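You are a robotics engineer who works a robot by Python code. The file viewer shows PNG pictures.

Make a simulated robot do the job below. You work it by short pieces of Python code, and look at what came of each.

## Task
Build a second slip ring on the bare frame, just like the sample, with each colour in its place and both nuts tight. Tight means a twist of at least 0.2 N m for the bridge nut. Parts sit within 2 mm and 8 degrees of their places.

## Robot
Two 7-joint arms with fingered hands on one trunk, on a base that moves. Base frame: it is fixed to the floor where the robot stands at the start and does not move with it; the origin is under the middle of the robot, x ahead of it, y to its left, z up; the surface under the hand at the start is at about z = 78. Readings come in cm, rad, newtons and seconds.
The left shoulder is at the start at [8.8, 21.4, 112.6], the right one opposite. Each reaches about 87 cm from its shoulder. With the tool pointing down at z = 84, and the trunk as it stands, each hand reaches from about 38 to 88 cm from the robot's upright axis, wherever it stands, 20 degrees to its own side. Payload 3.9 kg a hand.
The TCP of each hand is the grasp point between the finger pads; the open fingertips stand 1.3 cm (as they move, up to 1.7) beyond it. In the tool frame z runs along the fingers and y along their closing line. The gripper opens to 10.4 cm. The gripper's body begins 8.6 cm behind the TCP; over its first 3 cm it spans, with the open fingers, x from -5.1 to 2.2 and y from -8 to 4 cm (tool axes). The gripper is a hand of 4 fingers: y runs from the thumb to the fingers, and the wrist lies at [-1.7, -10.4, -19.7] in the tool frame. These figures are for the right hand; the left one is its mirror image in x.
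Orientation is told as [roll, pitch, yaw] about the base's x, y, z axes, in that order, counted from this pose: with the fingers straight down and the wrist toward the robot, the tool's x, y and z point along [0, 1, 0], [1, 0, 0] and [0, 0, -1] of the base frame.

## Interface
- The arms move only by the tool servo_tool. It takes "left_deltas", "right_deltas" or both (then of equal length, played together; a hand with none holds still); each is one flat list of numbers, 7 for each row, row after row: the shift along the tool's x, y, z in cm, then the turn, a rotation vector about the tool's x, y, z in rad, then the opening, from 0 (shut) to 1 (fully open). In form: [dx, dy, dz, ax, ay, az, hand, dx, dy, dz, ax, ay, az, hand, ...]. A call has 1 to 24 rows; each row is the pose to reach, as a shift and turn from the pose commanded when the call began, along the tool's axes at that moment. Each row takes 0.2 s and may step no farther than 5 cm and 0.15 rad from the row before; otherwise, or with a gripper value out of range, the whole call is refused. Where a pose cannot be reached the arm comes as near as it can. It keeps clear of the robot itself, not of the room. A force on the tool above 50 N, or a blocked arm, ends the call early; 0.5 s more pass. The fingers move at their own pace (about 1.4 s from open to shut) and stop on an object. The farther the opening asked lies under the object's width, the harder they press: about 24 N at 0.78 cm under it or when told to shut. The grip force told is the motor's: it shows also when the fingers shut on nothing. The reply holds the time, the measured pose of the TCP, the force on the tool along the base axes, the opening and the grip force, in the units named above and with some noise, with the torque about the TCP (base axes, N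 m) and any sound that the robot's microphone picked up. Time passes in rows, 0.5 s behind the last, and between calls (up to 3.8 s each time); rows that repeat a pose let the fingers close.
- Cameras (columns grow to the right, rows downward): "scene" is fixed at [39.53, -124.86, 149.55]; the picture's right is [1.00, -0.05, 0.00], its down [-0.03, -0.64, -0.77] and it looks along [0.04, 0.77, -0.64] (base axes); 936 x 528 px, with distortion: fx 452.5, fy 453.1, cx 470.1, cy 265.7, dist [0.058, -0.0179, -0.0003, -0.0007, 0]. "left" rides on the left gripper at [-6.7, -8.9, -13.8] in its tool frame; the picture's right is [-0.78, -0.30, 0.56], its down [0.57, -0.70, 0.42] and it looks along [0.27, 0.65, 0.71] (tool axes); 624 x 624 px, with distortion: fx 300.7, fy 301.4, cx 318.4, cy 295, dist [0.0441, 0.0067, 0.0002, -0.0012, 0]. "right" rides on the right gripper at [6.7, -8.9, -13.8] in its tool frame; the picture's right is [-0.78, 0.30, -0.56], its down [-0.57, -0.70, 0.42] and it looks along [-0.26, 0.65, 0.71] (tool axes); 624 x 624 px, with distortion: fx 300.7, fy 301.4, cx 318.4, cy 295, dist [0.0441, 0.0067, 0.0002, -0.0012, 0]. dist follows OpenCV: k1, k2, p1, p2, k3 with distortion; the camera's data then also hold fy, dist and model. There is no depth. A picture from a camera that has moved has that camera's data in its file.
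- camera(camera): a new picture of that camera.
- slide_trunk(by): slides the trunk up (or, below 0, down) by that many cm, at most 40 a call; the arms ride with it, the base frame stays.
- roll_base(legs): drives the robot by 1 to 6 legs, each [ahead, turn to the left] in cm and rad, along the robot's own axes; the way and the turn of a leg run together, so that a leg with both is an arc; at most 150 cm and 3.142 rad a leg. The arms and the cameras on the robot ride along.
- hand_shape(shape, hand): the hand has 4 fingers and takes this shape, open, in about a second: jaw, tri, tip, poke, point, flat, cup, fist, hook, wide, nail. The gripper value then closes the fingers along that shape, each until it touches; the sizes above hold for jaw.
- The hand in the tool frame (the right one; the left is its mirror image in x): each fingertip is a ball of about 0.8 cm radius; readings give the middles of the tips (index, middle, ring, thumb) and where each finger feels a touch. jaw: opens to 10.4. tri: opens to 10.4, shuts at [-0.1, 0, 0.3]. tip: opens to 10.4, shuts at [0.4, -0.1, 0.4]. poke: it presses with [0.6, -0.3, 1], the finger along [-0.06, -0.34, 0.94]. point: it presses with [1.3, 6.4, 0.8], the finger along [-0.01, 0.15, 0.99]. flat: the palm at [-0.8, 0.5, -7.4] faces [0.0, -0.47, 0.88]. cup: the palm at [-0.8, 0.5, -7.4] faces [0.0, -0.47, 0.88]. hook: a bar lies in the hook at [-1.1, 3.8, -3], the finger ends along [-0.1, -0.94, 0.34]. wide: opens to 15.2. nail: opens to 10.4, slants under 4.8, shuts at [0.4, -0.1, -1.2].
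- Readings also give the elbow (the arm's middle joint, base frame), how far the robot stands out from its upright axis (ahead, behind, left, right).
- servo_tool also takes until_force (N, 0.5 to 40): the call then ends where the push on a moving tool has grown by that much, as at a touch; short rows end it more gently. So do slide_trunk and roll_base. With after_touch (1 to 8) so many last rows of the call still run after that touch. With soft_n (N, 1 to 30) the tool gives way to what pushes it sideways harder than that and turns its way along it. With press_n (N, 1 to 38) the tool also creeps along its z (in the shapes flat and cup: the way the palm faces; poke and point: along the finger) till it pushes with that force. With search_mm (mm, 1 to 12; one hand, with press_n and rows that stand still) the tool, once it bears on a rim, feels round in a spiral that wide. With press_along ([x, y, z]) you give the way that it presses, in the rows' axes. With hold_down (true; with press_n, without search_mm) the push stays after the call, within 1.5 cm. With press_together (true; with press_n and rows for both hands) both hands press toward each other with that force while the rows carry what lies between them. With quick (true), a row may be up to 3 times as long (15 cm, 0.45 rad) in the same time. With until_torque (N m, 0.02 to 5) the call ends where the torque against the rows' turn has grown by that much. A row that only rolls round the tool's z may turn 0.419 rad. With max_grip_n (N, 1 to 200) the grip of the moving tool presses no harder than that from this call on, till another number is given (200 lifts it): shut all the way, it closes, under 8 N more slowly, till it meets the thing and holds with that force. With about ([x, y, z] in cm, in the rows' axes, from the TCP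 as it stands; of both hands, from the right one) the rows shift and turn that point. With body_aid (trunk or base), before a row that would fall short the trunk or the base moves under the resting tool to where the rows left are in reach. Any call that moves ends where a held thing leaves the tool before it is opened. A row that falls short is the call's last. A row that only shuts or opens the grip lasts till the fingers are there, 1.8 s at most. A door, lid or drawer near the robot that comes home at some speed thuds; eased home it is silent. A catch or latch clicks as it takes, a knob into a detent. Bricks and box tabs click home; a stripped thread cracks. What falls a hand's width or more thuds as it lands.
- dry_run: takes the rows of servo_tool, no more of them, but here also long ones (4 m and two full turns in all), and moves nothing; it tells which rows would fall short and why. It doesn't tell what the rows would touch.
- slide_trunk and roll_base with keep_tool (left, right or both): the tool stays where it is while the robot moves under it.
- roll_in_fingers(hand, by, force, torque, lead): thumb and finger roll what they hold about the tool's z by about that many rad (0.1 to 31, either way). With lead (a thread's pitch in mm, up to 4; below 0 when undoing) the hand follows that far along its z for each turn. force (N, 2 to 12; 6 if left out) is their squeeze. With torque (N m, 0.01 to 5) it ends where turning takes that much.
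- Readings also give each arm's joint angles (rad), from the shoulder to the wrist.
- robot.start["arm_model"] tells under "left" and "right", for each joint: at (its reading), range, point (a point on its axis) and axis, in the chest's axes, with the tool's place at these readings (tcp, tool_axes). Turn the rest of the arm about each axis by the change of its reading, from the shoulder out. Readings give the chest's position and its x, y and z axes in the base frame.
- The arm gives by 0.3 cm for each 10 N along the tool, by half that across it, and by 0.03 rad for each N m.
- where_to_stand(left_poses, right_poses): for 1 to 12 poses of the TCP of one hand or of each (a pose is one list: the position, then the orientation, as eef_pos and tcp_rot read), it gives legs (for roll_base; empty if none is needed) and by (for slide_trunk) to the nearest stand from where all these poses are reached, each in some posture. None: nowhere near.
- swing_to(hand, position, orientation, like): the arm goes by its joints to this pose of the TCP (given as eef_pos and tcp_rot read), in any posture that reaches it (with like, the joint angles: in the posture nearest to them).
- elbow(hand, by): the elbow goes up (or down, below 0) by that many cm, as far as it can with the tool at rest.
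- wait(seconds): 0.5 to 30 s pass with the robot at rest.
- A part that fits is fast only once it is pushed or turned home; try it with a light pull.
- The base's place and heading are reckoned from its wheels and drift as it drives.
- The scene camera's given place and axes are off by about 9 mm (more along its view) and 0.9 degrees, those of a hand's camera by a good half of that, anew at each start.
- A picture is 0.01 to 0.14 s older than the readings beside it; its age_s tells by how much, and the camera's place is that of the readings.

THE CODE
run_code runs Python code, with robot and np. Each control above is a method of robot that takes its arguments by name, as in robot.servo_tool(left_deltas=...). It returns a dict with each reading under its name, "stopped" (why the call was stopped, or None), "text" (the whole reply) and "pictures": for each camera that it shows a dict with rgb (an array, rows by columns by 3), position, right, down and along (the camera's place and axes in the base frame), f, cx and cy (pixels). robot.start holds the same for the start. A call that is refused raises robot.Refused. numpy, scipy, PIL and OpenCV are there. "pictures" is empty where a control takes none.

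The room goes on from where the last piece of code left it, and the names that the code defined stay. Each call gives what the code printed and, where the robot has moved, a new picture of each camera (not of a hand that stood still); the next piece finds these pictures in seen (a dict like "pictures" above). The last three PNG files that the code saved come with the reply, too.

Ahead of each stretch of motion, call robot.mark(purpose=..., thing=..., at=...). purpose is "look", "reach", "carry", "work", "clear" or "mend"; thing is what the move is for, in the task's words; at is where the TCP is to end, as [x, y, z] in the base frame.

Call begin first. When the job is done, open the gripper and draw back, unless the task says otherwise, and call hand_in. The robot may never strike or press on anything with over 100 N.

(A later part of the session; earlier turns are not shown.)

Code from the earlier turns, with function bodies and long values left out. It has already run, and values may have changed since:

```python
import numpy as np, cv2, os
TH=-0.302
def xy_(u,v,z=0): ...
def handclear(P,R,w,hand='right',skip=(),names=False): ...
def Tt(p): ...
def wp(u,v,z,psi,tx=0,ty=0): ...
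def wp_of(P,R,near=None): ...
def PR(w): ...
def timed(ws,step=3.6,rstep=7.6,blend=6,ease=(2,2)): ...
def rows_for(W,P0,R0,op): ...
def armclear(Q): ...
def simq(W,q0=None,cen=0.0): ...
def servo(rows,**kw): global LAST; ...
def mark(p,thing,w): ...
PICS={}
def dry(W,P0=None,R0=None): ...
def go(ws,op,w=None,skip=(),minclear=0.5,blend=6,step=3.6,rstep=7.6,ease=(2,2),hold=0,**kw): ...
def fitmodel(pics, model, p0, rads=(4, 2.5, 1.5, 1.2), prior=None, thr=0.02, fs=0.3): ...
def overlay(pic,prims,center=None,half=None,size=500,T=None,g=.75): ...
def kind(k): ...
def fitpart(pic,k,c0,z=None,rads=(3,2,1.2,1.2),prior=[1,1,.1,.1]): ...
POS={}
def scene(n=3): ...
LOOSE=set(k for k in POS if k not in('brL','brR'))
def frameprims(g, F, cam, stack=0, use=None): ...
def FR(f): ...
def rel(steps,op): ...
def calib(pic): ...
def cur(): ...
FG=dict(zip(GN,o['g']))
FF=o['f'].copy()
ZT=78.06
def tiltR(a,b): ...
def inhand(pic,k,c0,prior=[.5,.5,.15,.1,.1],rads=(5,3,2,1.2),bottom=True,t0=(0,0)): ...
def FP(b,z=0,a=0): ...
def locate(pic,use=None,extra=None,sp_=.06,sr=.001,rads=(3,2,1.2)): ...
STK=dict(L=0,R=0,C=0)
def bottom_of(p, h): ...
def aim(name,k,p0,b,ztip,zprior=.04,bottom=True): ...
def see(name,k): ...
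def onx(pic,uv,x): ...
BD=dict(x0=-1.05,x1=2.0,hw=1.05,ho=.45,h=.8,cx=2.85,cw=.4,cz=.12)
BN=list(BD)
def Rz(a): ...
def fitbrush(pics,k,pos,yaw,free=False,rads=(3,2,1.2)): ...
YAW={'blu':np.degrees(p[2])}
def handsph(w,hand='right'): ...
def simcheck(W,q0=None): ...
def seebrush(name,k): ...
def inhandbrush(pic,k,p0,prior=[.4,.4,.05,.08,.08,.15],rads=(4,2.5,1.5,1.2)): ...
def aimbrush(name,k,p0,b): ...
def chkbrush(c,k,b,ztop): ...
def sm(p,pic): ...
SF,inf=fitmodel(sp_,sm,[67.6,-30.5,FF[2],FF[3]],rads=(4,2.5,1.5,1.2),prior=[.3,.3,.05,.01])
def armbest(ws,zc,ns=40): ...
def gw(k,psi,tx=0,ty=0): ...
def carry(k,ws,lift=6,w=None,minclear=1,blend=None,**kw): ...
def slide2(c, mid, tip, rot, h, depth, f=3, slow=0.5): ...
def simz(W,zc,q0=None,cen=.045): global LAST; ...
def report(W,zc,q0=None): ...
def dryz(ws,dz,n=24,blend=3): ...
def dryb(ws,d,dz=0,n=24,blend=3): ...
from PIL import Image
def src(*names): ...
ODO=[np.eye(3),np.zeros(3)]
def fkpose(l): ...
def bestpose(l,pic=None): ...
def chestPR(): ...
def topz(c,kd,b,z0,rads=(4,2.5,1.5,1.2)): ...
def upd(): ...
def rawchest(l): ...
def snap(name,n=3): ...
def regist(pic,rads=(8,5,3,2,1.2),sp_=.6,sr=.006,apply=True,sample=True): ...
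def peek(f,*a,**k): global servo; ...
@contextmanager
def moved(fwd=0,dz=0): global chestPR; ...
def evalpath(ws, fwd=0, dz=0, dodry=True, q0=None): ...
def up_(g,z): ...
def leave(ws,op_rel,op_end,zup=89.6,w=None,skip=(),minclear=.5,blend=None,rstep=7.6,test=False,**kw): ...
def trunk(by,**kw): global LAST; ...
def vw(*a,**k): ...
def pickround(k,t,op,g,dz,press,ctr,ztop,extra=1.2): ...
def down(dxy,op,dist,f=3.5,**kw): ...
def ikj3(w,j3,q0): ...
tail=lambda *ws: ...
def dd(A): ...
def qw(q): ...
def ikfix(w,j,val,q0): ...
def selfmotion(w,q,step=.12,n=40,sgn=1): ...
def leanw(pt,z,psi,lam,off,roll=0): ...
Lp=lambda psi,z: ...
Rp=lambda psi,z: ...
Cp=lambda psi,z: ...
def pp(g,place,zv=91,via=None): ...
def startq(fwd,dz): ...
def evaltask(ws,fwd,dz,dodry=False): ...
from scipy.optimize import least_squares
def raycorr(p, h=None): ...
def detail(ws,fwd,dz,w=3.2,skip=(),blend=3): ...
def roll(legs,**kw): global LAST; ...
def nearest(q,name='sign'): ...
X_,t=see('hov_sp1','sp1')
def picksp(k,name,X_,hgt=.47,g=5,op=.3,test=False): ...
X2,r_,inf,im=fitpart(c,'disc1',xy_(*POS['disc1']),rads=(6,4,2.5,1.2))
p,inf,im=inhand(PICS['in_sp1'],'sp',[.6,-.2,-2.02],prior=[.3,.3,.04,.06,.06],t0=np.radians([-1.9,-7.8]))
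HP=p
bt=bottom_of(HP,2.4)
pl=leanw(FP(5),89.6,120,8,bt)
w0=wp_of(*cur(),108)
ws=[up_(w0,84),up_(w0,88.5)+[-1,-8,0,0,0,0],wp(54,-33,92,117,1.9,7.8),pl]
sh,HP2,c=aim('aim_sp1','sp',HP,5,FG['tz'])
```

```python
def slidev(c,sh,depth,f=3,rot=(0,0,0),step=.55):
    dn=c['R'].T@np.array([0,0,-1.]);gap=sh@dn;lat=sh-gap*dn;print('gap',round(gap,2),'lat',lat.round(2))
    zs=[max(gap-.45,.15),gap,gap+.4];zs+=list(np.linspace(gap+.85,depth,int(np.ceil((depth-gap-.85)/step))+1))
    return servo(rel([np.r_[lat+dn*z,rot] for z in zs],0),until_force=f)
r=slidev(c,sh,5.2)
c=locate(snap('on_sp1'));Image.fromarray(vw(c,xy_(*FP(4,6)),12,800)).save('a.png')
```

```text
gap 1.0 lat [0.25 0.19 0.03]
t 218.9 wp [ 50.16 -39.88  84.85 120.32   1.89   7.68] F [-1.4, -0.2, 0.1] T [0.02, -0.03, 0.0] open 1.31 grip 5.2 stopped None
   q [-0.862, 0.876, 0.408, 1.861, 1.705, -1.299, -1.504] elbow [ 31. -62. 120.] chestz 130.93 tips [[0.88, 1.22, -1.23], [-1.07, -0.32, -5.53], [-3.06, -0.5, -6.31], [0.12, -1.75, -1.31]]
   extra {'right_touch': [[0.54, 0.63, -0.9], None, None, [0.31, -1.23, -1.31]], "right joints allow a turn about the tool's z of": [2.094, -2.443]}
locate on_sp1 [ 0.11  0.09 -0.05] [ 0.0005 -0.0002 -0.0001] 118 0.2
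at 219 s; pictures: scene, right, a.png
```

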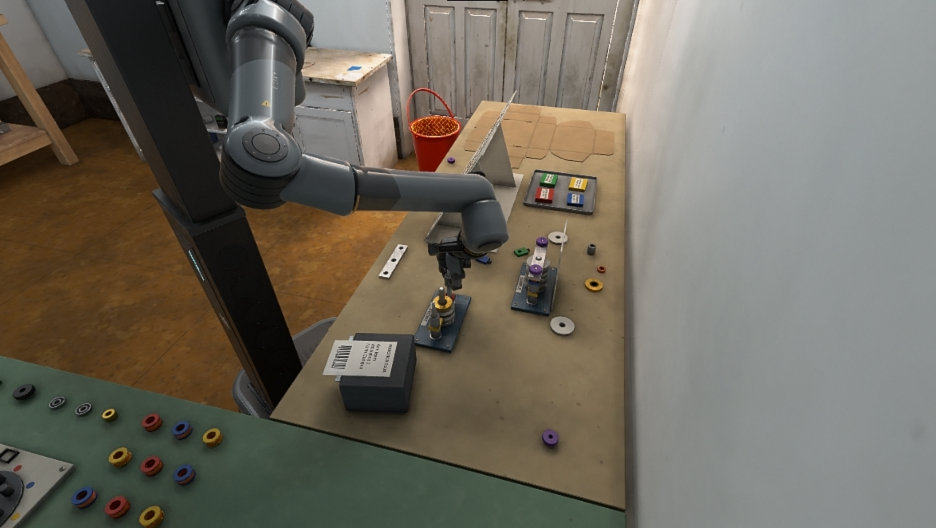

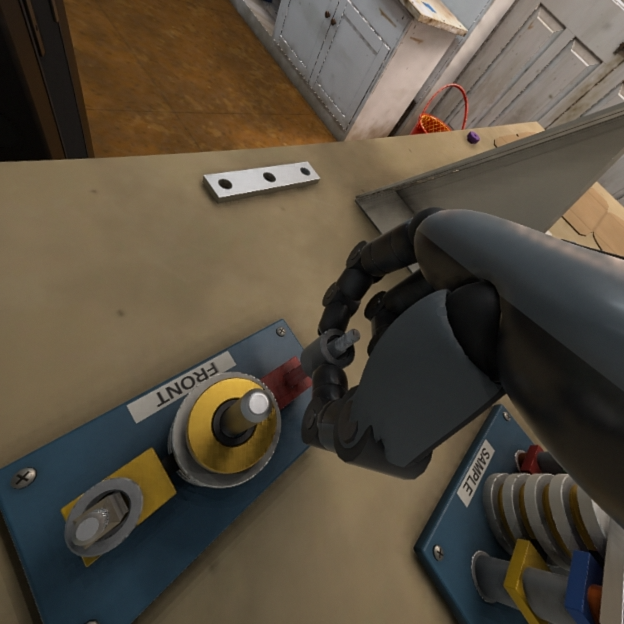

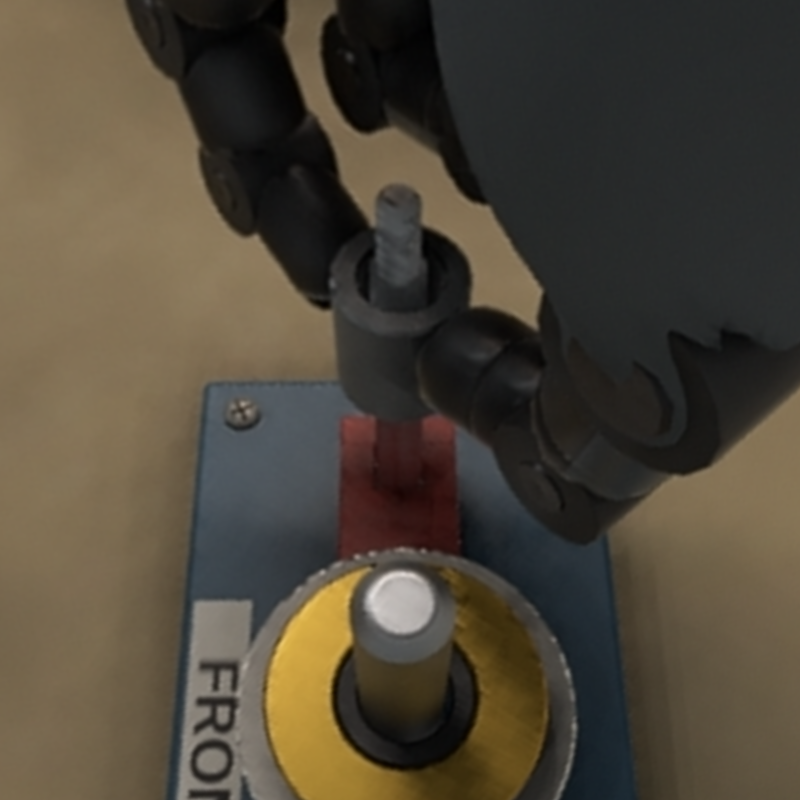

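```python
ODO[1]=ODO[1]+(xy_(.07,.12,0)-xy_(0,0,0));STK['L']=4.1
print(BD,BN);YAW['grn']=39.4
ax=np.array([np.cos(np.radians(YAW['grn'])),np.sin(np.radians(YAW['grn']))])
for d in [.35,.7,1.0,1.3]:
    print(d,[handclear(*PR(leanw(POS['grn'][:2]+d*ax,ZT+.78,psi,-15,(.43,-.2,-1.25))),2.85,skip=('grn','table'),names=True) for psi in (110,115.4)])
gG=leanw(POS['grn'][:2]+1.0*ax,ZT+.78,115.4,-15,(.43,-.2,-1.25));hG=up_(gG,gG[2]+2.3)
v1=gG.copy();v1[:3]=[57,-27,91];v2=gG.copy();v2[:3]=[62.2,-18,86]
mark('reach','green brush',gG)
r=leave([v1,v2,hG],.275,.275,skip=('grn',),w=2.9,blend=[4,4])
t=seebrush('hov_grn','grn')
```

```text
{'x0': np.float64(-1.0551002184130736), 'x1': np.float64(1.981798401290363), 'hw': np.float64(1.077753793429198), 'ho': np.float64(0.45623813106685523), 'h': 0.79, 'cx': 2.85, 'cw': 0.4, 'cz': 0.12} ['x0', 'x1', 'hw', 'ho', 'h', 'cx', 'cw', 'cz']
0.35 [(np.float64(-0.5), 'sample'), (np.float64(-0.4), 'sample')]
0.7 [(np.float64(-0.4), 'sample'), (np.float64(-0.3), 'sample')]
1.0 [(np.float64(-0.3), 'sample'), (np.float64(-0.2), 'sample')]
1.3 [(np.float64(-0.2), 'sample'), (np.float64(-0.0), 'sample')]
rows 14 clear (np.float64(1.2), 'sample')
every row is in reach arm (2.8, 'card', True, array([-0.2 ,  0.79,  0.09,  1.49,  1.5 , -0.98, -1.53]))
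t 223.0 wp [ 63.2  -16.95  79.89 115.79  -3.55 -14.5 ] F [1.3, 0.6, 0.0] T [0.02, -0.02, 0.01] open 2.83 grip 0.1 stopped None
   q [-0.206, 0.808, 0.075, 1.489, 1.52, -0.96, -1.531] elbow [ 39. -49. 111.] chestz 130.91 tips [[0.88, 2.03, -1.11], [-1.08, -0.29, -4.53], [-2.96, -0.74, -5.4], [0.11, -2.33, -1.27]]
   extra {"right joints allow a turn about the tool's z of": [1.571, -4.014]}
   arm clear [np.float64(2.854625465043328), 'card']
grn at [ 61.96 -18.28] 38.8 was [ 61.95 -18.28  78.86] 39.4 82 0.2
grip point in tool [ 1.53 -0.57  0.75] axis angle 166.6
at 223 s; pictures: scene, right, a.png
```

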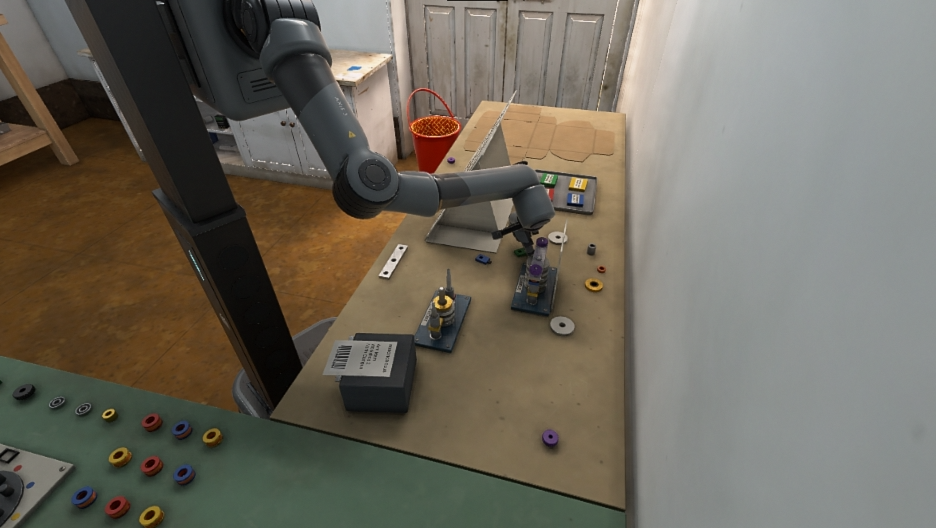

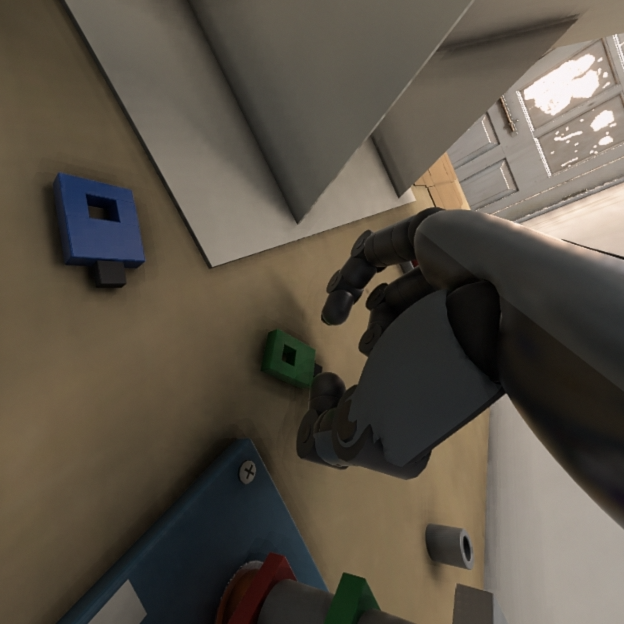

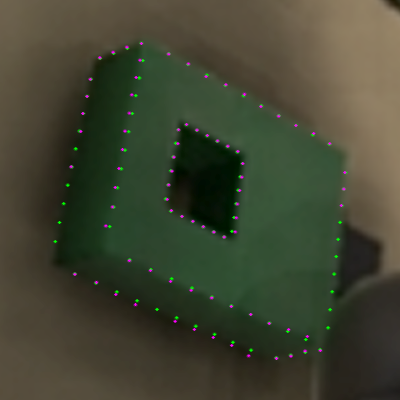

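```python
c=calib(PICS['hov_grn'])
def model(p,q):
    o,R=FR(SF);return frameprims(FG,(o+np.r_[p[:2],0],R),c['position'],use=('edge','screw'))
p,inf=fitmodel([c],model,[0,0],rads=(5,3,2,1.2));print(Tt(np.r_[p,0]).round(2),inf['n'],SF)
Image.fromarray(overlay(c,model(p,c),(280,470),140,800,inf['T'][0])).save('a.png')
o,Rs=FR(SF);o=o+np.r_[p,0]
ax=np.array([np.cos(np.radians(YAW['grn'])),np.sin(np.radians(YAW['grn']))])
def platedist(w,op):
    P,R=PR(w);s=handsph(op,'right')[:8];x=((P+s[:,:3]@R.T)-o)@Rs
    d=np.maximum(np.abs(x)-[FG['hw'],FG['hl'],0],0);d[:,2]=np.maximum(x[:,2],0);return (np.linalg.norm(d,axis=1)-s[:,3]).round(2)
for d,yo,rl in [(1.0,-.2,0),(1.2,-.2,0),(1.2,-.35,0),(1.2,-.35,3),(1.2,-.35,-3)]:
    g=leanw(POS['grn'][:2]+d*ax,ZT+.78,114.8,-15,(.43+(yo+.2)*.25,yo,-1.25),roll=rl);print(d,yo,rl,g.round(2),platedist(g,2.83))
print(handsph(2.83,'right')[[0,1,2,3,10]].round(2))
```

```text
[-0.24 -0.19  0.  ] 28 [ 67.75056278 -30.38939256  79.00815561  -0.01947998]
1.0 -0.2 0 [ 63.28 -17.1   77.75 115.26  -3.59 -14.57] [ 2.36  1.47  0.62 -0.08  0.47  1.19  1.96  3.26]
1.2 -0.2 0 [ 63.44 -16.98  77.75 115.26  -3.59 -14.57] [2.49 1.6  0.75 0.03 0.52 1.21 1.97 3.27]
1.2 -0.35 0 [ 63.34 -16.86  77.75 115.26  -3.59 -14.57] [2.61 1.72 0.87 0.12 0.58 1.24 1.99 3.29]
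1.2 -0.35 3 [ 63.39 -16.9   77.74 114.51  -0.78 -15.27] [2.6  1.72 0.91 0.26 0.79 1.48 2.22 3.5 ]
1.2 -0.35 -3 [ 63.3  -16.81  77.77 115.98  -6.41 -13.91] [2.63 1.73 0.85 0.02 0.37 1.01 1.75 3.06]
[[ 0.05 -2.22 -1.25  0.85]
 [ 0.07 -3.04 -1.6   0.93]
 [ 0.08 -3.87 -1.95  1.02]
 [ 0.1  -4.7  -2.3   1.1 ]
 [ 0.95  2.22 -1.25  0.75]]
at 223 s; pictures: a.png
```

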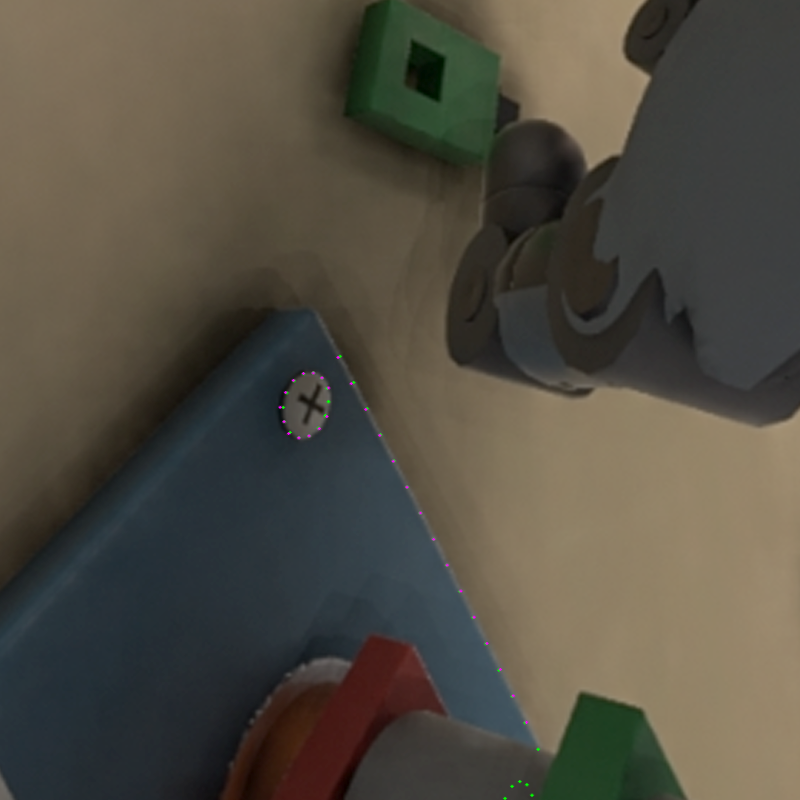

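```python
def hubdist(w):
    P,R=PR(w);a=np.linspace(0,2*np.pi,36);pts=np.array([[x,-4.75+1.0*np.cos(t),-2.3+1.0*np.sin(t)] for x in(-.9,.1,1.1) for t in a]);x=((P+pts@R.T)-o)@Rs
    q=np.c_[np.abs(x[:,:2])-[FG['hw'],FG['hl']],x[:,2]];return round(float((np.linalg.norm(np.maximum(q,0),axis=1)+np.minimum(q.max(1),0)).min()),2)
for psi,lam,off in [(114.8,-15,(.48,-.2)),(121,-15,(.42,-.47)),(121,-15,(.385,-.62)),(121,-12,(.385,-.62)),(125,-15,(.385,-.62))]:
    g=leanw(POS['grn'][:2]+1.2*ax,ZT+.76,psi,lam,(*off,-1.25));print(psi,lam,off,g.round(2),hubdist(g),hubdist(up_(g,g[2]+.4)),simcheck(timed([wp_of(*cur(),116),g]))[:2],handclear(*PR(g),2.83,skip=('grn','table','sample'),names=True))
```

```text
114.8 -15 (0.48, -0.2) [ 63.48 -16.96  77.75 115.26  -3.59 -14.57] -0.14 0.04 (1.8, 'card') (np.float64(1.8), 'card')
121 -15 (0.42, -0.47) [ 63.23 -16.69  77.75 121.46  -3.59 -14.57] 0.11 0.32 (0.8, 'card') (np.float64(0.8), 'card')
121 -15 (0.385, -0.62) [ 63.12 -16.58  77.75 121.46  -3.59 -14.57] 0.2 0.42 (0.9, 'card') (np.float64(0.9), 'card')
121 -12 (0.385, -0.62) [ 63.08 -16.62  77.71 121.29  -2.88 -11.65] 0.27 0.47 (0.4, 'card') (np.float64(0.4), 'card')
125 -15 (0.385, -0.62) [ 63.05 -16.57  77.75 125.46  -3.59 -14.57] 0.35 0.53 (0.2, 'card') (np.float64(0.3), 'card')
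at 223 s; pictures: none, as the robot has not moved
```

```python
gp=POS['grn'][:2]+1.15*ax
ga=leanw(gp,ZT+.76,118,-16,(.45,-.33,-1.25));gb=leanw(gp,ZT+.76,118,-16,(.385,-.6,-1.25));print(hubdist(gb),hubdist(up_(ga,ga[2]+.4)))
P0,R0=c['P'],c['R'];w0=wp_of(P0,R0,116);z=ga[2]
W=[up_((w0+ga)/2,z+1.75),up_(ga,z+1.3),up_(ga,z+.85),up_(ga,z+.5),up_((ga+gb)/2,z+.28),up_(gb,z+.1),up_(gb,z-.05),up_(gb,z-.2),up_(gb,z-.35)]
print(simcheck(np.array(W)),dry(W))
r=servo(rows_for(W,P0,R0,.275),until_force=3.5)
Image.fromarray(vw(calib(snap('dn_grn')),xy_(63.5,-20,79),10,800)).save('a.png')
```

```text
0.05 0.14
(1.6, 'card', True, array([-0.15,  0.77,  0.05,  1.38,  1.54, -0.97, -1.66])) every row is in reach
t 225.2 wp [ 63.27 -16.48  77.92 118.37  -3.9  -15.64] F [0.0, -0.6, 0.9] T [-0.03, 0.02, -0.02] open 2.85 grip 0.0 stopped stopped in row 9 (right hand): the force on the tool changed by as much as was asked; the commanded pose now lies on the row's line, as far along as the tool got
   q [-0.159, 0.777, 0.054, 1.4, 1.538, -0.967, -1.644] elbow [ 39. -47. 110.] chestz 130.9 tips [[0.88, 2.16, -1.13], [-1.08, -0.29, -4.53], [-2.96, -0.74, -5.4], [-0.01, -2.26, -1.32]]
   extra {'right_touch': [None, None, None, [0.51, -1.8, -0.46]], "right joints allow a turn about the tool's z of": [1.571, -4.189], 'stopped in row 9 (right hand)': "the force on the tool changed by as much as was asked; the commanded pose now lies on the row's line, as far along as the tool got"}
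at 225 s; pictures: scene, right, a.png
```

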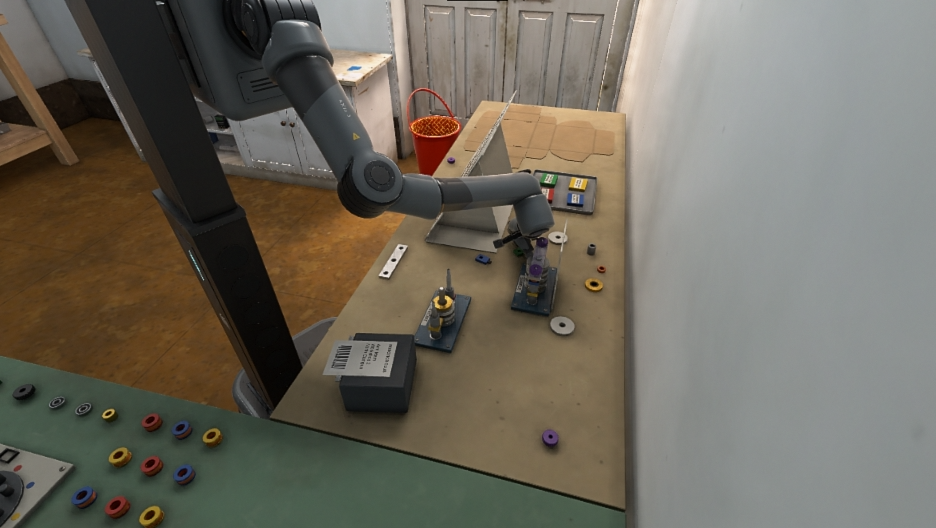

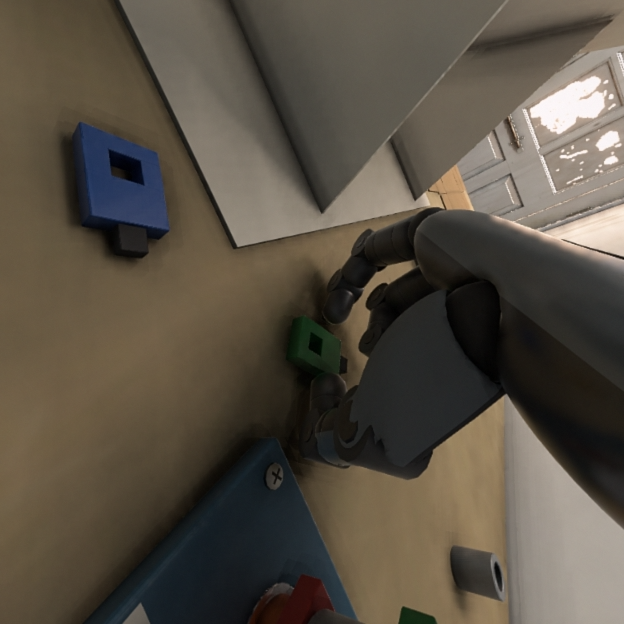

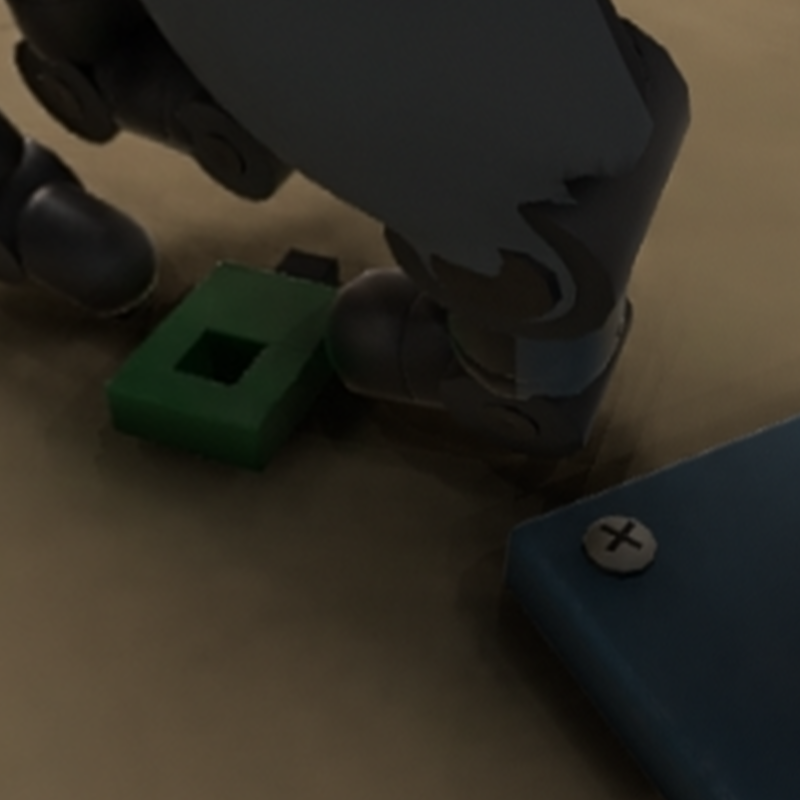

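```python
def t0of(c):
    upT=c['R'].T@np.array([0,0,1.]);return least_squares(lambda a:tiltR(*a)[:,2]-upT if tiltR.__code__.co_argcount==2 else tiltR(a)[:,2]-upT,[0,0]).x
def shutv(g=5,dz=.1,press=3.5):
    dn=cur()[1].T@np.array([0,0,-1.])
    r=servo(rel([dn*dz]*3,0),press_n=press,max_grip_n=g,press_along=[float(x) for x in dn])
    t=r.get('right_touch');assert t and t[0] and t[3] and r['right_gripper_force']>1.5,'no grip yet';return r
r=shutv(5)
c=calib(snap('in_grn'));t0=t0of(c);upT=c['R'].T@np.array([0,0,1.])
ax_t=np.array([-.97,.24,0]);ax_t-=upT*(ax_t@upT);ax_t/=np.linalg.norm(ax_t)
p0=np.r_[np.array([.45,-.12,-1.22])-1.15*ax_t,t0,np.radians(166)];print(p0.round(2))
HP,inf,im=inhandbrush(PICS['in_grn'],'grn',p0,prior=[.4,.4,.08,.05,.05,.15],rads=(6,4,2.5,1.5,1.2))[:3];Image.fromarray(im).save('a.png')
print('top z',Tt(c['P']+c['R']@HP[:3]).round(2))
```

```text
t 226.3 wp [ 63.21 -16.59  77.72 118.49  -3.84 -15.7 ] F [-0.3, 0.4, 3.4] T [-0.03, 0.02, 0.0] open 2.0 grip 4.7 stopped None
   q [-0.154, 0.775, 0.052, 1.393, 1.539, -0.967, -1.649] elbow [ 39. -47. 110.] chestz 130.91 tips [[0.94, 1.5, -1.21], [-1.11, -0.32, -4.89], [-2.99, -0.71, -5.77], [-0.06, -1.95, -1.43]]
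   extra {'left_mean force': [0.28, -0.29, 0.11], 'right_mean force': [-0.22, 0.48, 3.43], 'right_touch': [[0.79, 0.86, -0.95], None, None, [0.38, -1.27, -0.96]], "right joints allow a turn about the tool's z of": [1.571, -4.363]}
[ 1.52 -0.39 -1.54  0.07  0.27  2.9 ]
held [ 1.64 -0.33 -1.54] [  3.7  14.5 166. ] 69 0.24
top z [ 61.63 -17.97  78.85]
at 226 s; pictures: scene, right, a.png
```

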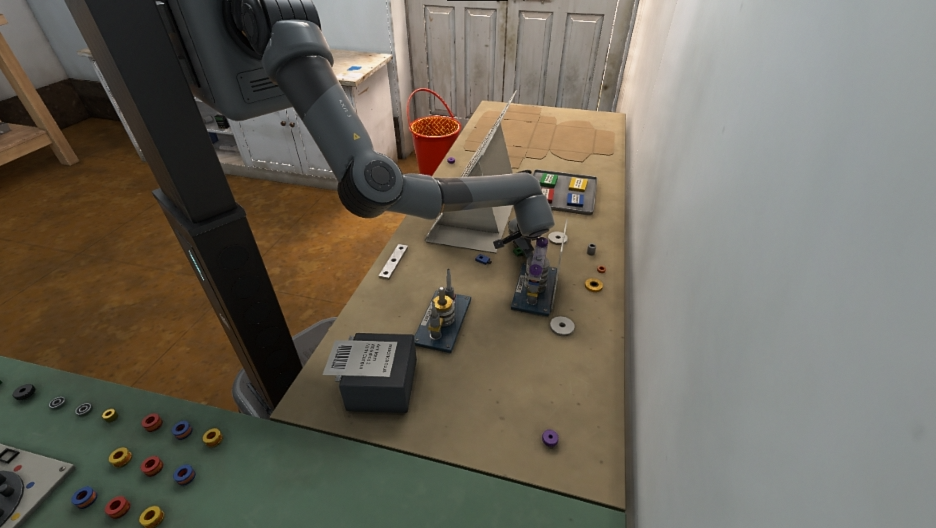

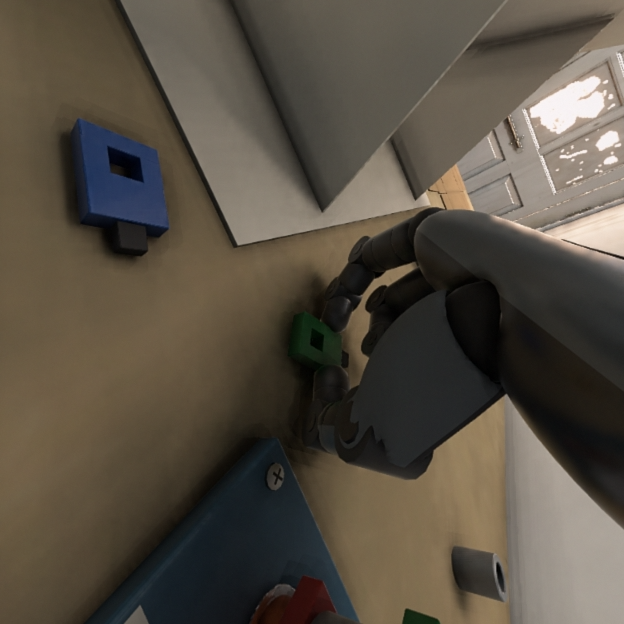

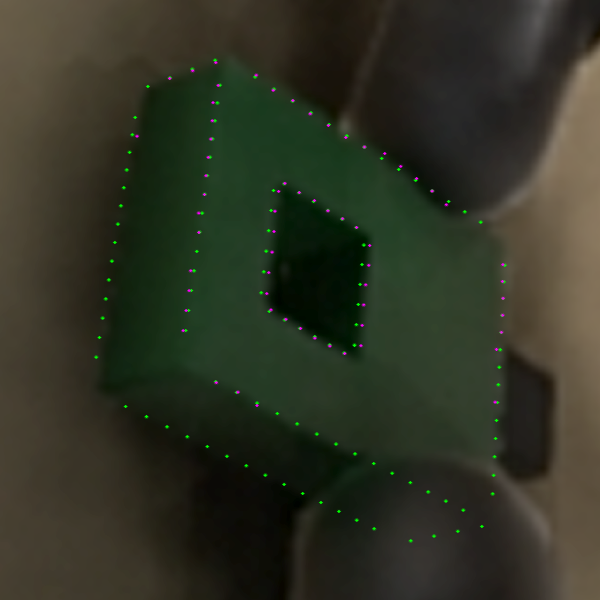

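```python
def tR(a): return tiltR(*a) if tiltR.__code__.co_argcount==2 else tiltR(np.array(a))
def partR(p): return tR(p[3:5])@Rz(-p[5])
print(partR(HP).round(2)); a=c['R']@partR(HP)[:,0];print('world yaw now',np.degrees(np.arctan2(a[1],a[0])-TH).round(1))
def placepose(p,b,ztop,yaw,near):
    R=Rz(TH+FF[3]+np.radians(yaw))@partR(p).T;return wp_of(xy_(*FP(b)[:2],ztop)-R@p[:3],R,near)
pl=placepose(HP,5,89.6+.79,-90,-15);print(pl.round(2))
w0=wp_of(*cur(),118)
def mid(u,v,z,psi): x=w0.copy();x[:4]=[u,v,z,psi];return x
ws=[up_(w0,83.5),mid(60,-21,89,108),mid(55,-32,92.5,55),up_(pl,pl[2]+1.6)+[1,1.5,0,10,0,0],pl]
D=timed([w0]+ws,rstep=8.3,blend=[3,4,4,1.5]);Q,ok=simq(D,None,.045);cl,nm,sc,el=armclear(Q)
print(len(D),ok.all(),cl.round(1),Q[-1].round(2),dd(np.vstack([w0,D,up_(pl,pl[2]-5)])))
print([handclear(*PR(x),2.2,skip=('grn','table'),names=True) for x in D][::2])
print([float(handclear(*PR(up_(pl,pl[2]-d)),2.8,names=True)[0]) for d in(3,4,4.5,5)])
```

```text
[[-0.94  0.24 -0.25]
 [ 0.23  0.97  0.06]
 [ 0.26  0.   -0.97]]
world yaw now 41.9
[ 49.83 -42.29  89.33 -14.36  -3.64 -14.51]
21 True [ 2.1  3.3  5.6  5.8  7.   8.2  9.4 10.8 12.  13.1 13.9 14.3 14.3 14.2 13.9 13.5 13.1 12.6 12.2 11.9 11.7] [-0.71 -0.37  0.35  2.28 -0.61 -1.11  0.66] every row is in reach
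[(np.float64(1.2), 'sample'), (np.float64(1.6), 'sample'), (np.float64(4.8), 'strut'), (np.float64(4.8), 'sign'), (np.float64(5.5), 'sign'), (np.float64(6.6), 'frame'), (np.float64(5.3), 'frame'), (np.float64(4.3), 'frame'), (np.float64(3.1), 'frame'), (np.float64(2.3), 'frame'), (np.float64(1.8), 'frame')]
[1.1, 1.1, 0.6, 0.1]
at 226 s; pictures: scene
```

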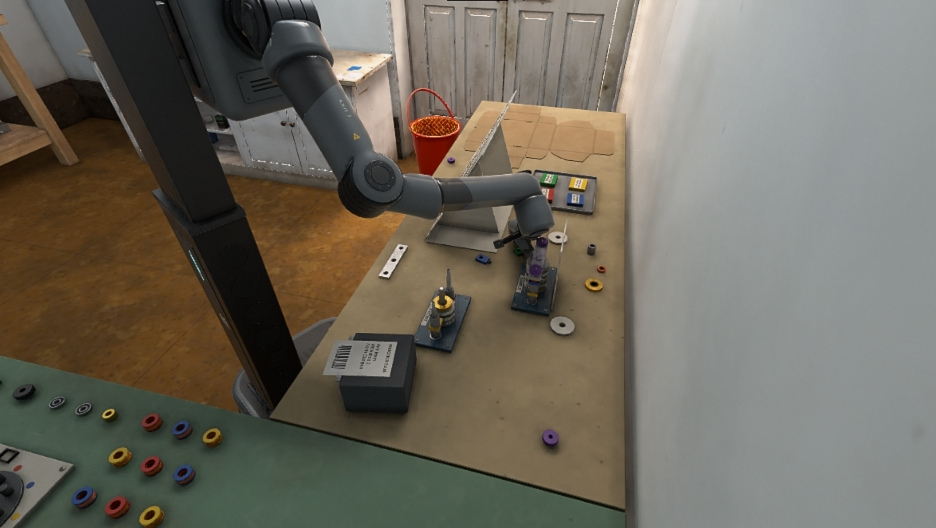

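```python
mark('carry','green brush',up_(pl,pl[2]-4.4));LOOSE.discard('grn')
r=go(ws,0,blend=[3,4,4,1.5],rstep=8.3,skip=('table',),minclear=-.1,ease=(3,2))
print(upd())
out=aimbrush('aim_grn','grn',HP,5)
```

```text
rows 21 clear (np.float64(0.5), 'sample') every row is in reach arm (2.0, 'card', True, array([-0.71, -0.37,  0.35,  2.28, -0.61, -1.11,  0.66]))
t 230.9 wp [ 49.85 -42.3   89.17 -14.15  -3.5  -14.67] F [0.0, 0.6, -0.5] T [0.0, -0.04, 0.0] open 1.62 grip 3.2 stopped None
   q [-0.96, 0.201, 0.098, 2.292, -0.436, -1.297, 1.173] elbow [ 12. -57. 113.] chestz 130.9 tips [[0.78, 1.34, -1.19], [-1.06, -0.35, -5.27], [-2.96, -0.64, -5.98], [-0.01, -1.8, -1.29]]
   extra {'right_touch': [[0.71, 0.85, -1.04], None, None, [0.24, -1.34, -0.99]], "right joints allow a turn about the tool's z of": [1.571, -5.061]}
   arm clear [np.float64(14.501902342000395), 'sign']
(9, array([ -9.39, -28.51]), np.float64(0.727))
locate aim_grn [-0.11  0.03 -0.01] [ 0.0003  0.0001 -0.0003] 118 0.23
held [ 1.68 -0.55 -1.49] [  3.7  15.4 163.8] 94 0.2
under [ 1.89 -0.6  -0.72] tip [ 2.15 -0.39  0.14] shift [0.26 0.21 0.86] yaw to add -2.3 touch [[0.71, 0.85, -1.04], None, None, [0.24, -1.34, -0.99]]
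at 231 s; pictures: scene, right, a.png
```

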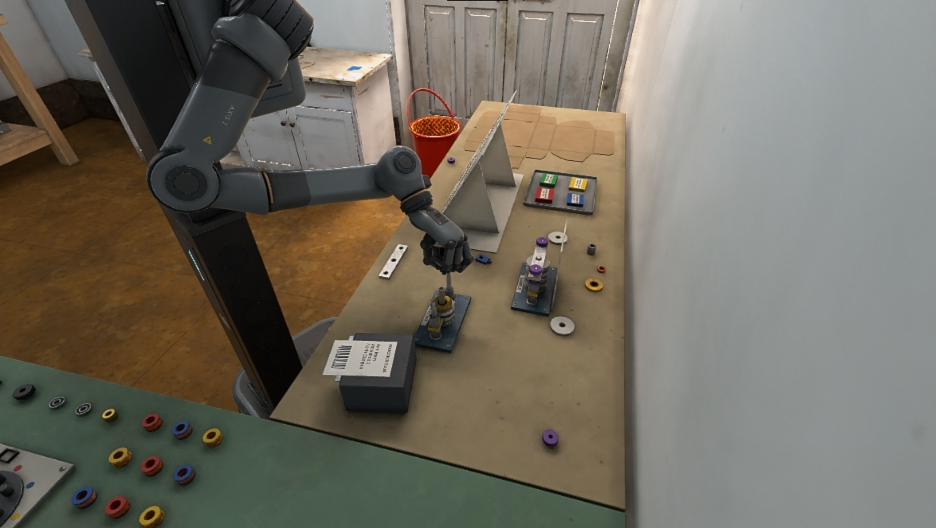

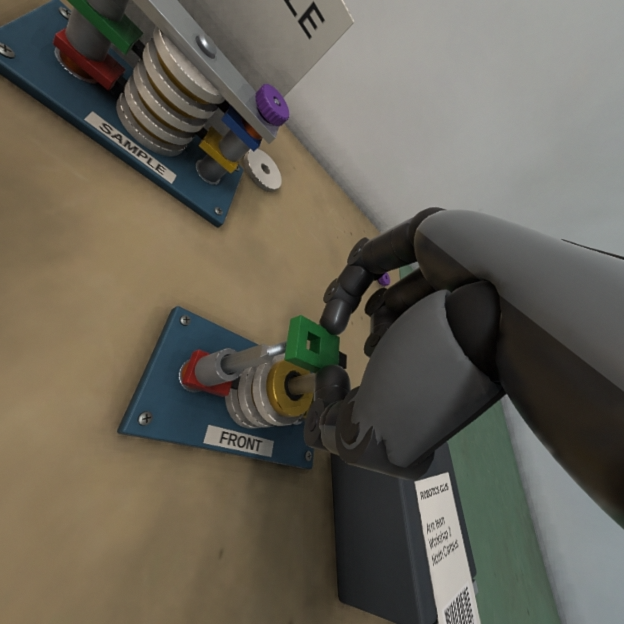

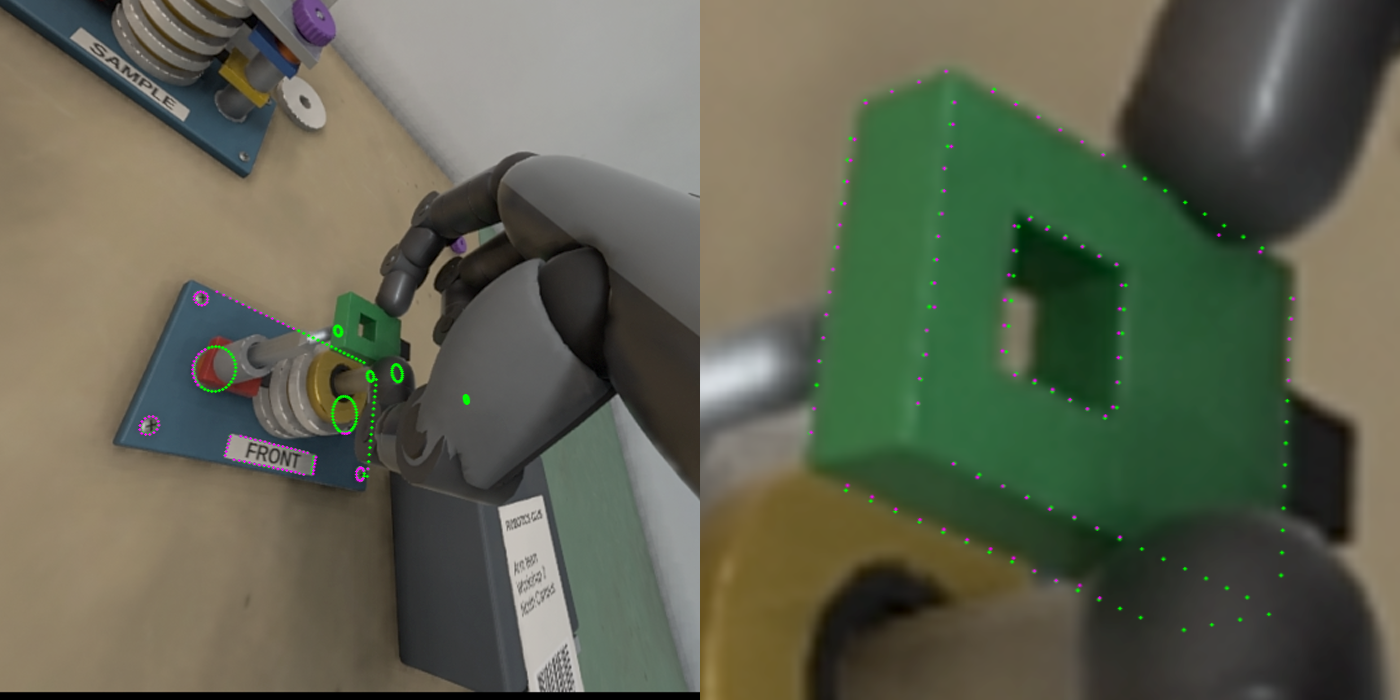

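```python
print([type(x) for x in out])
HP2=[x for x in out if isinstance(x,np.ndarray) and x.shape==(6,)][0];c=[x for x in out if isinstance(x,dict)][0]
def thread(c,p,b,yaw,h,depth,ztip=None,f=3,step=.5,level=True):
    ztip=FF[2]+FG['tz'] if ztip is None else ztip
    w0=wp_of(c['P'],c['R']);top=(c['P']+c['R']@p[:3])[2];gap=top-h-ztip
    w1=placepose(p,b,top,yaw,w0[3]);print('gap',round(gap,2),'change',(w1-w0).round(2))
    zs=[max(gap-.45,.1),gap-.1,gap+.25,gap+.65];zs+=list(np.linspace(gap+1.1,depth,int(np.ceil((depth-gap-1.1)/step))+1))
    W=[up_(w1,w1[2]-z) for z in zs];t=dry(W,c['P'],c['R']);print(t);assert t.startswith('every')
    return servo(rows_for(W,c['P'],c['R'],0),until_force=f)
r=thread(c,HP2,5,-90,.79,4.3)
c=locate(snap('on_grn'));Image.fromarray(vw(c,xy_(*FP(4,6)),12,800)).save('a.png')
```

```text
[<class 'numpy.ndarray'>, <class 'numpy.ndarray'>, <class 'dict'>, <class 'numpy.float64'>]
gap 0.9 change [ 0.18 -0.04  0.03 -2.29 -0.13 -0.77]
every row is in reach
t 233.4 wp [ 50.08 -42.23  84.97 -16.44  -3.72 -15.24] F [-0.9, 1.2, 0.3] T [-0.01, 0.0, 0.01] open 1.64 grip 3.0 stopped None
   q [-0.902, 0.215, 0.059, 2.145, -0.483, -1.267, 1.278] elbow [ 14. -56. 112.] chestz 130.9 tips [[0.78, 1.34, -1.19], [-1.06, -0.35, -5.27], [-2.96, -0.64, -5.98], [0.07, -1.98, -1.34]]
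   extra {'right_touch': [[0.68, 0.93, -0.88], None, None, [0.31, -1.32, -0.95]], "right joints allow a turn about the tool's z of": [3.316, -5.061]}
locate on_grn [-0.14  0.02 -0.  ] [ 0.0002  0.     -0.0005] 83 0.23
at 233 s; pictures: scene, right, a.png
```

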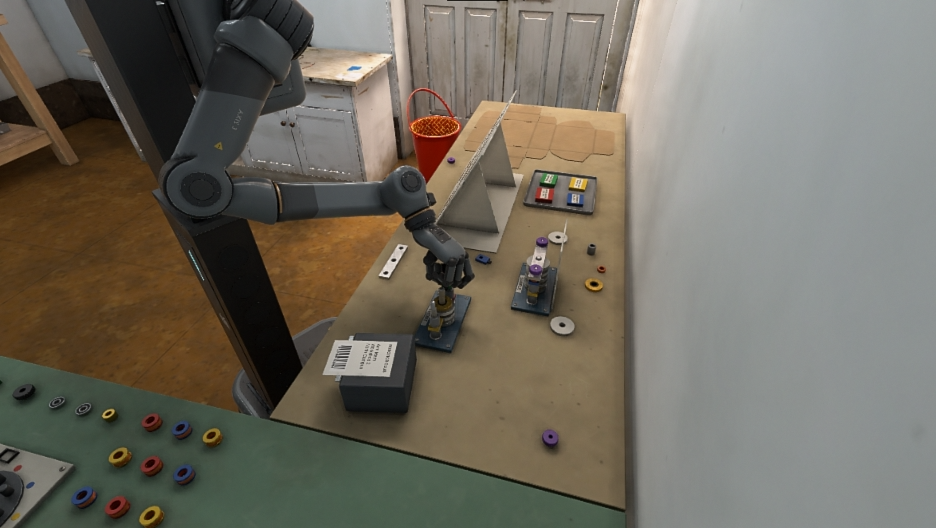

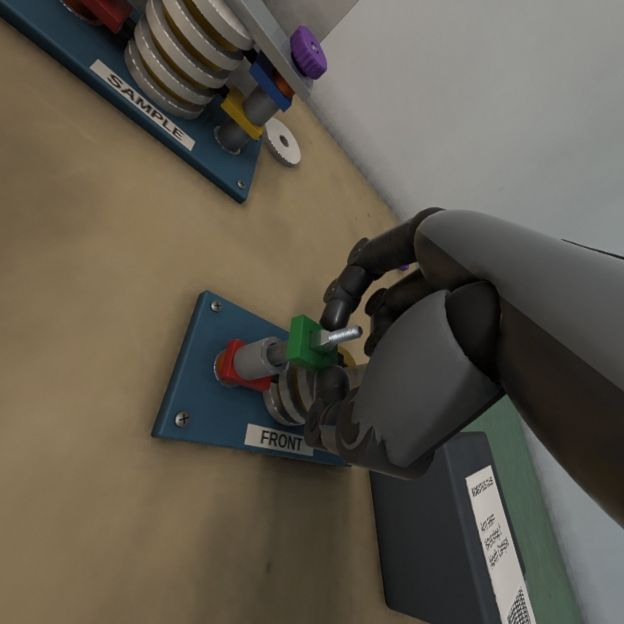

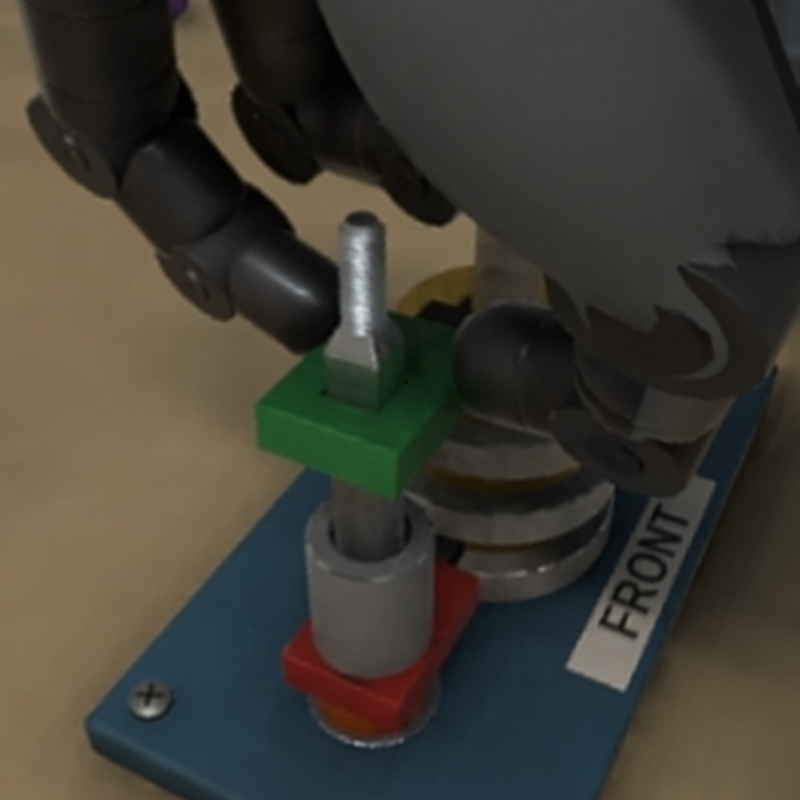

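```python
STK['L']=4.9
for psi in [15,30,40,50,60]:
    g=gw('disc2',psi);print(psi,handclear(*PR(g),4.9,skip=('table','disc2'),names=True),evalpath([up_(wp_of(*cur(),0),91),wp(66,-45,89,psi),up_(g,84),g],dodry=False))
gD=gw('disc2',35);hD=up_(gD,gD[2]+2.4)
ws=[wp(62,-45,91,15,-1,-5),wp(74,-42,86,35),hD]
W=leave(ws,.275,.475,skip=('disc2',),test=True,blend=[5,4])
mark('reach','white disc',gD)
r=leave(ws,.275,.475,skip=('disc2',),blend=[5,4])
X_,t=see('hov_disc2','disc2')
s=scene(4);Image.fromarray(chkbrush(s,'grn',5,4.9)).save('b.png')
```

```text
15 (np.float64(2.1), 'sample') (True, 4.2, 'sample', array([-0.45,  0.79,  0.16,  1.29,  0.6 , -0.49,  0.53]), '')
30 (np.float64(3.1), 'card') (True, 5.5, 'sample', array([-0.47,  1.09, -0.14,  1.26,  1.15, -0.24,  0.21]), '')
40 (np.float64(3.0), 'card') (True, 5.0, 'card', array([-0.43,  1.05, -0.  ,  1.18,  1.61, -0.4 , -0.48]), '')
50 (np.float64(2.7), 'card') (True, 5.3, 'card', array([-0.35,  0.98,  0.14,  1.06,  1.73, -0.6 , -0.88]), '')
60 (np.float64(2.2), 'card') (True, 6.1, 'card', array([-0.25,  0.96,  0.2 ,  0.91,  1.79, -0.79, -1.17]), '')
rows 14 clear (np.float64(2.2), 'card')
every row is in reach arm (6.6, 'card', True, array([-0.53,  1.15, -0.06,  1.32,  1.39, -0.29, -0.06]))
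rows 14 clear (np.float64(2.2), 'card')
every row is in reach arm (6.6, 'card', True, array([-0.53,  1.15, -0.06,  1.32,  1.39, -0.29, -0.06]))
t 237.6 wp [ 75.16 -41.07  79.78  34.72   0.06  -0.17] F [-0.6, -1.0, -0.7] T [-0.02, 0.03, 0.02] open 4.9 grip 0.0 stopped None
   q [-0.524, 1.009, 0.108, 1.318, 1.276, -0.417, -0.129] elbow [ 38. -56. 117.] chestz 131.02 tips [[1.06, 3.09, -1.11], [-1.02, -0.29, -4.56], [-3.0, -0.76, -5.44], [0.02, -3.27, -1.19]]
   extra {"right joints allow a turn about the tool's z of": [0.0, 0.0]}
   arm clear [np.float64(6.507246109740057), 'card']
disc2 at [ 74.76 -40.77  78.86] was [ 74.72 -40.85  78.86] [2.51 0.66] 97 0.16 tool [0.56 0.02 1.01]
grn seat: off [-0.   -0.   -0.04] deg [-0.2  1.2  1.3] 43 0.12
at 238 s; pictures: scene, right, a.png, b.png
```

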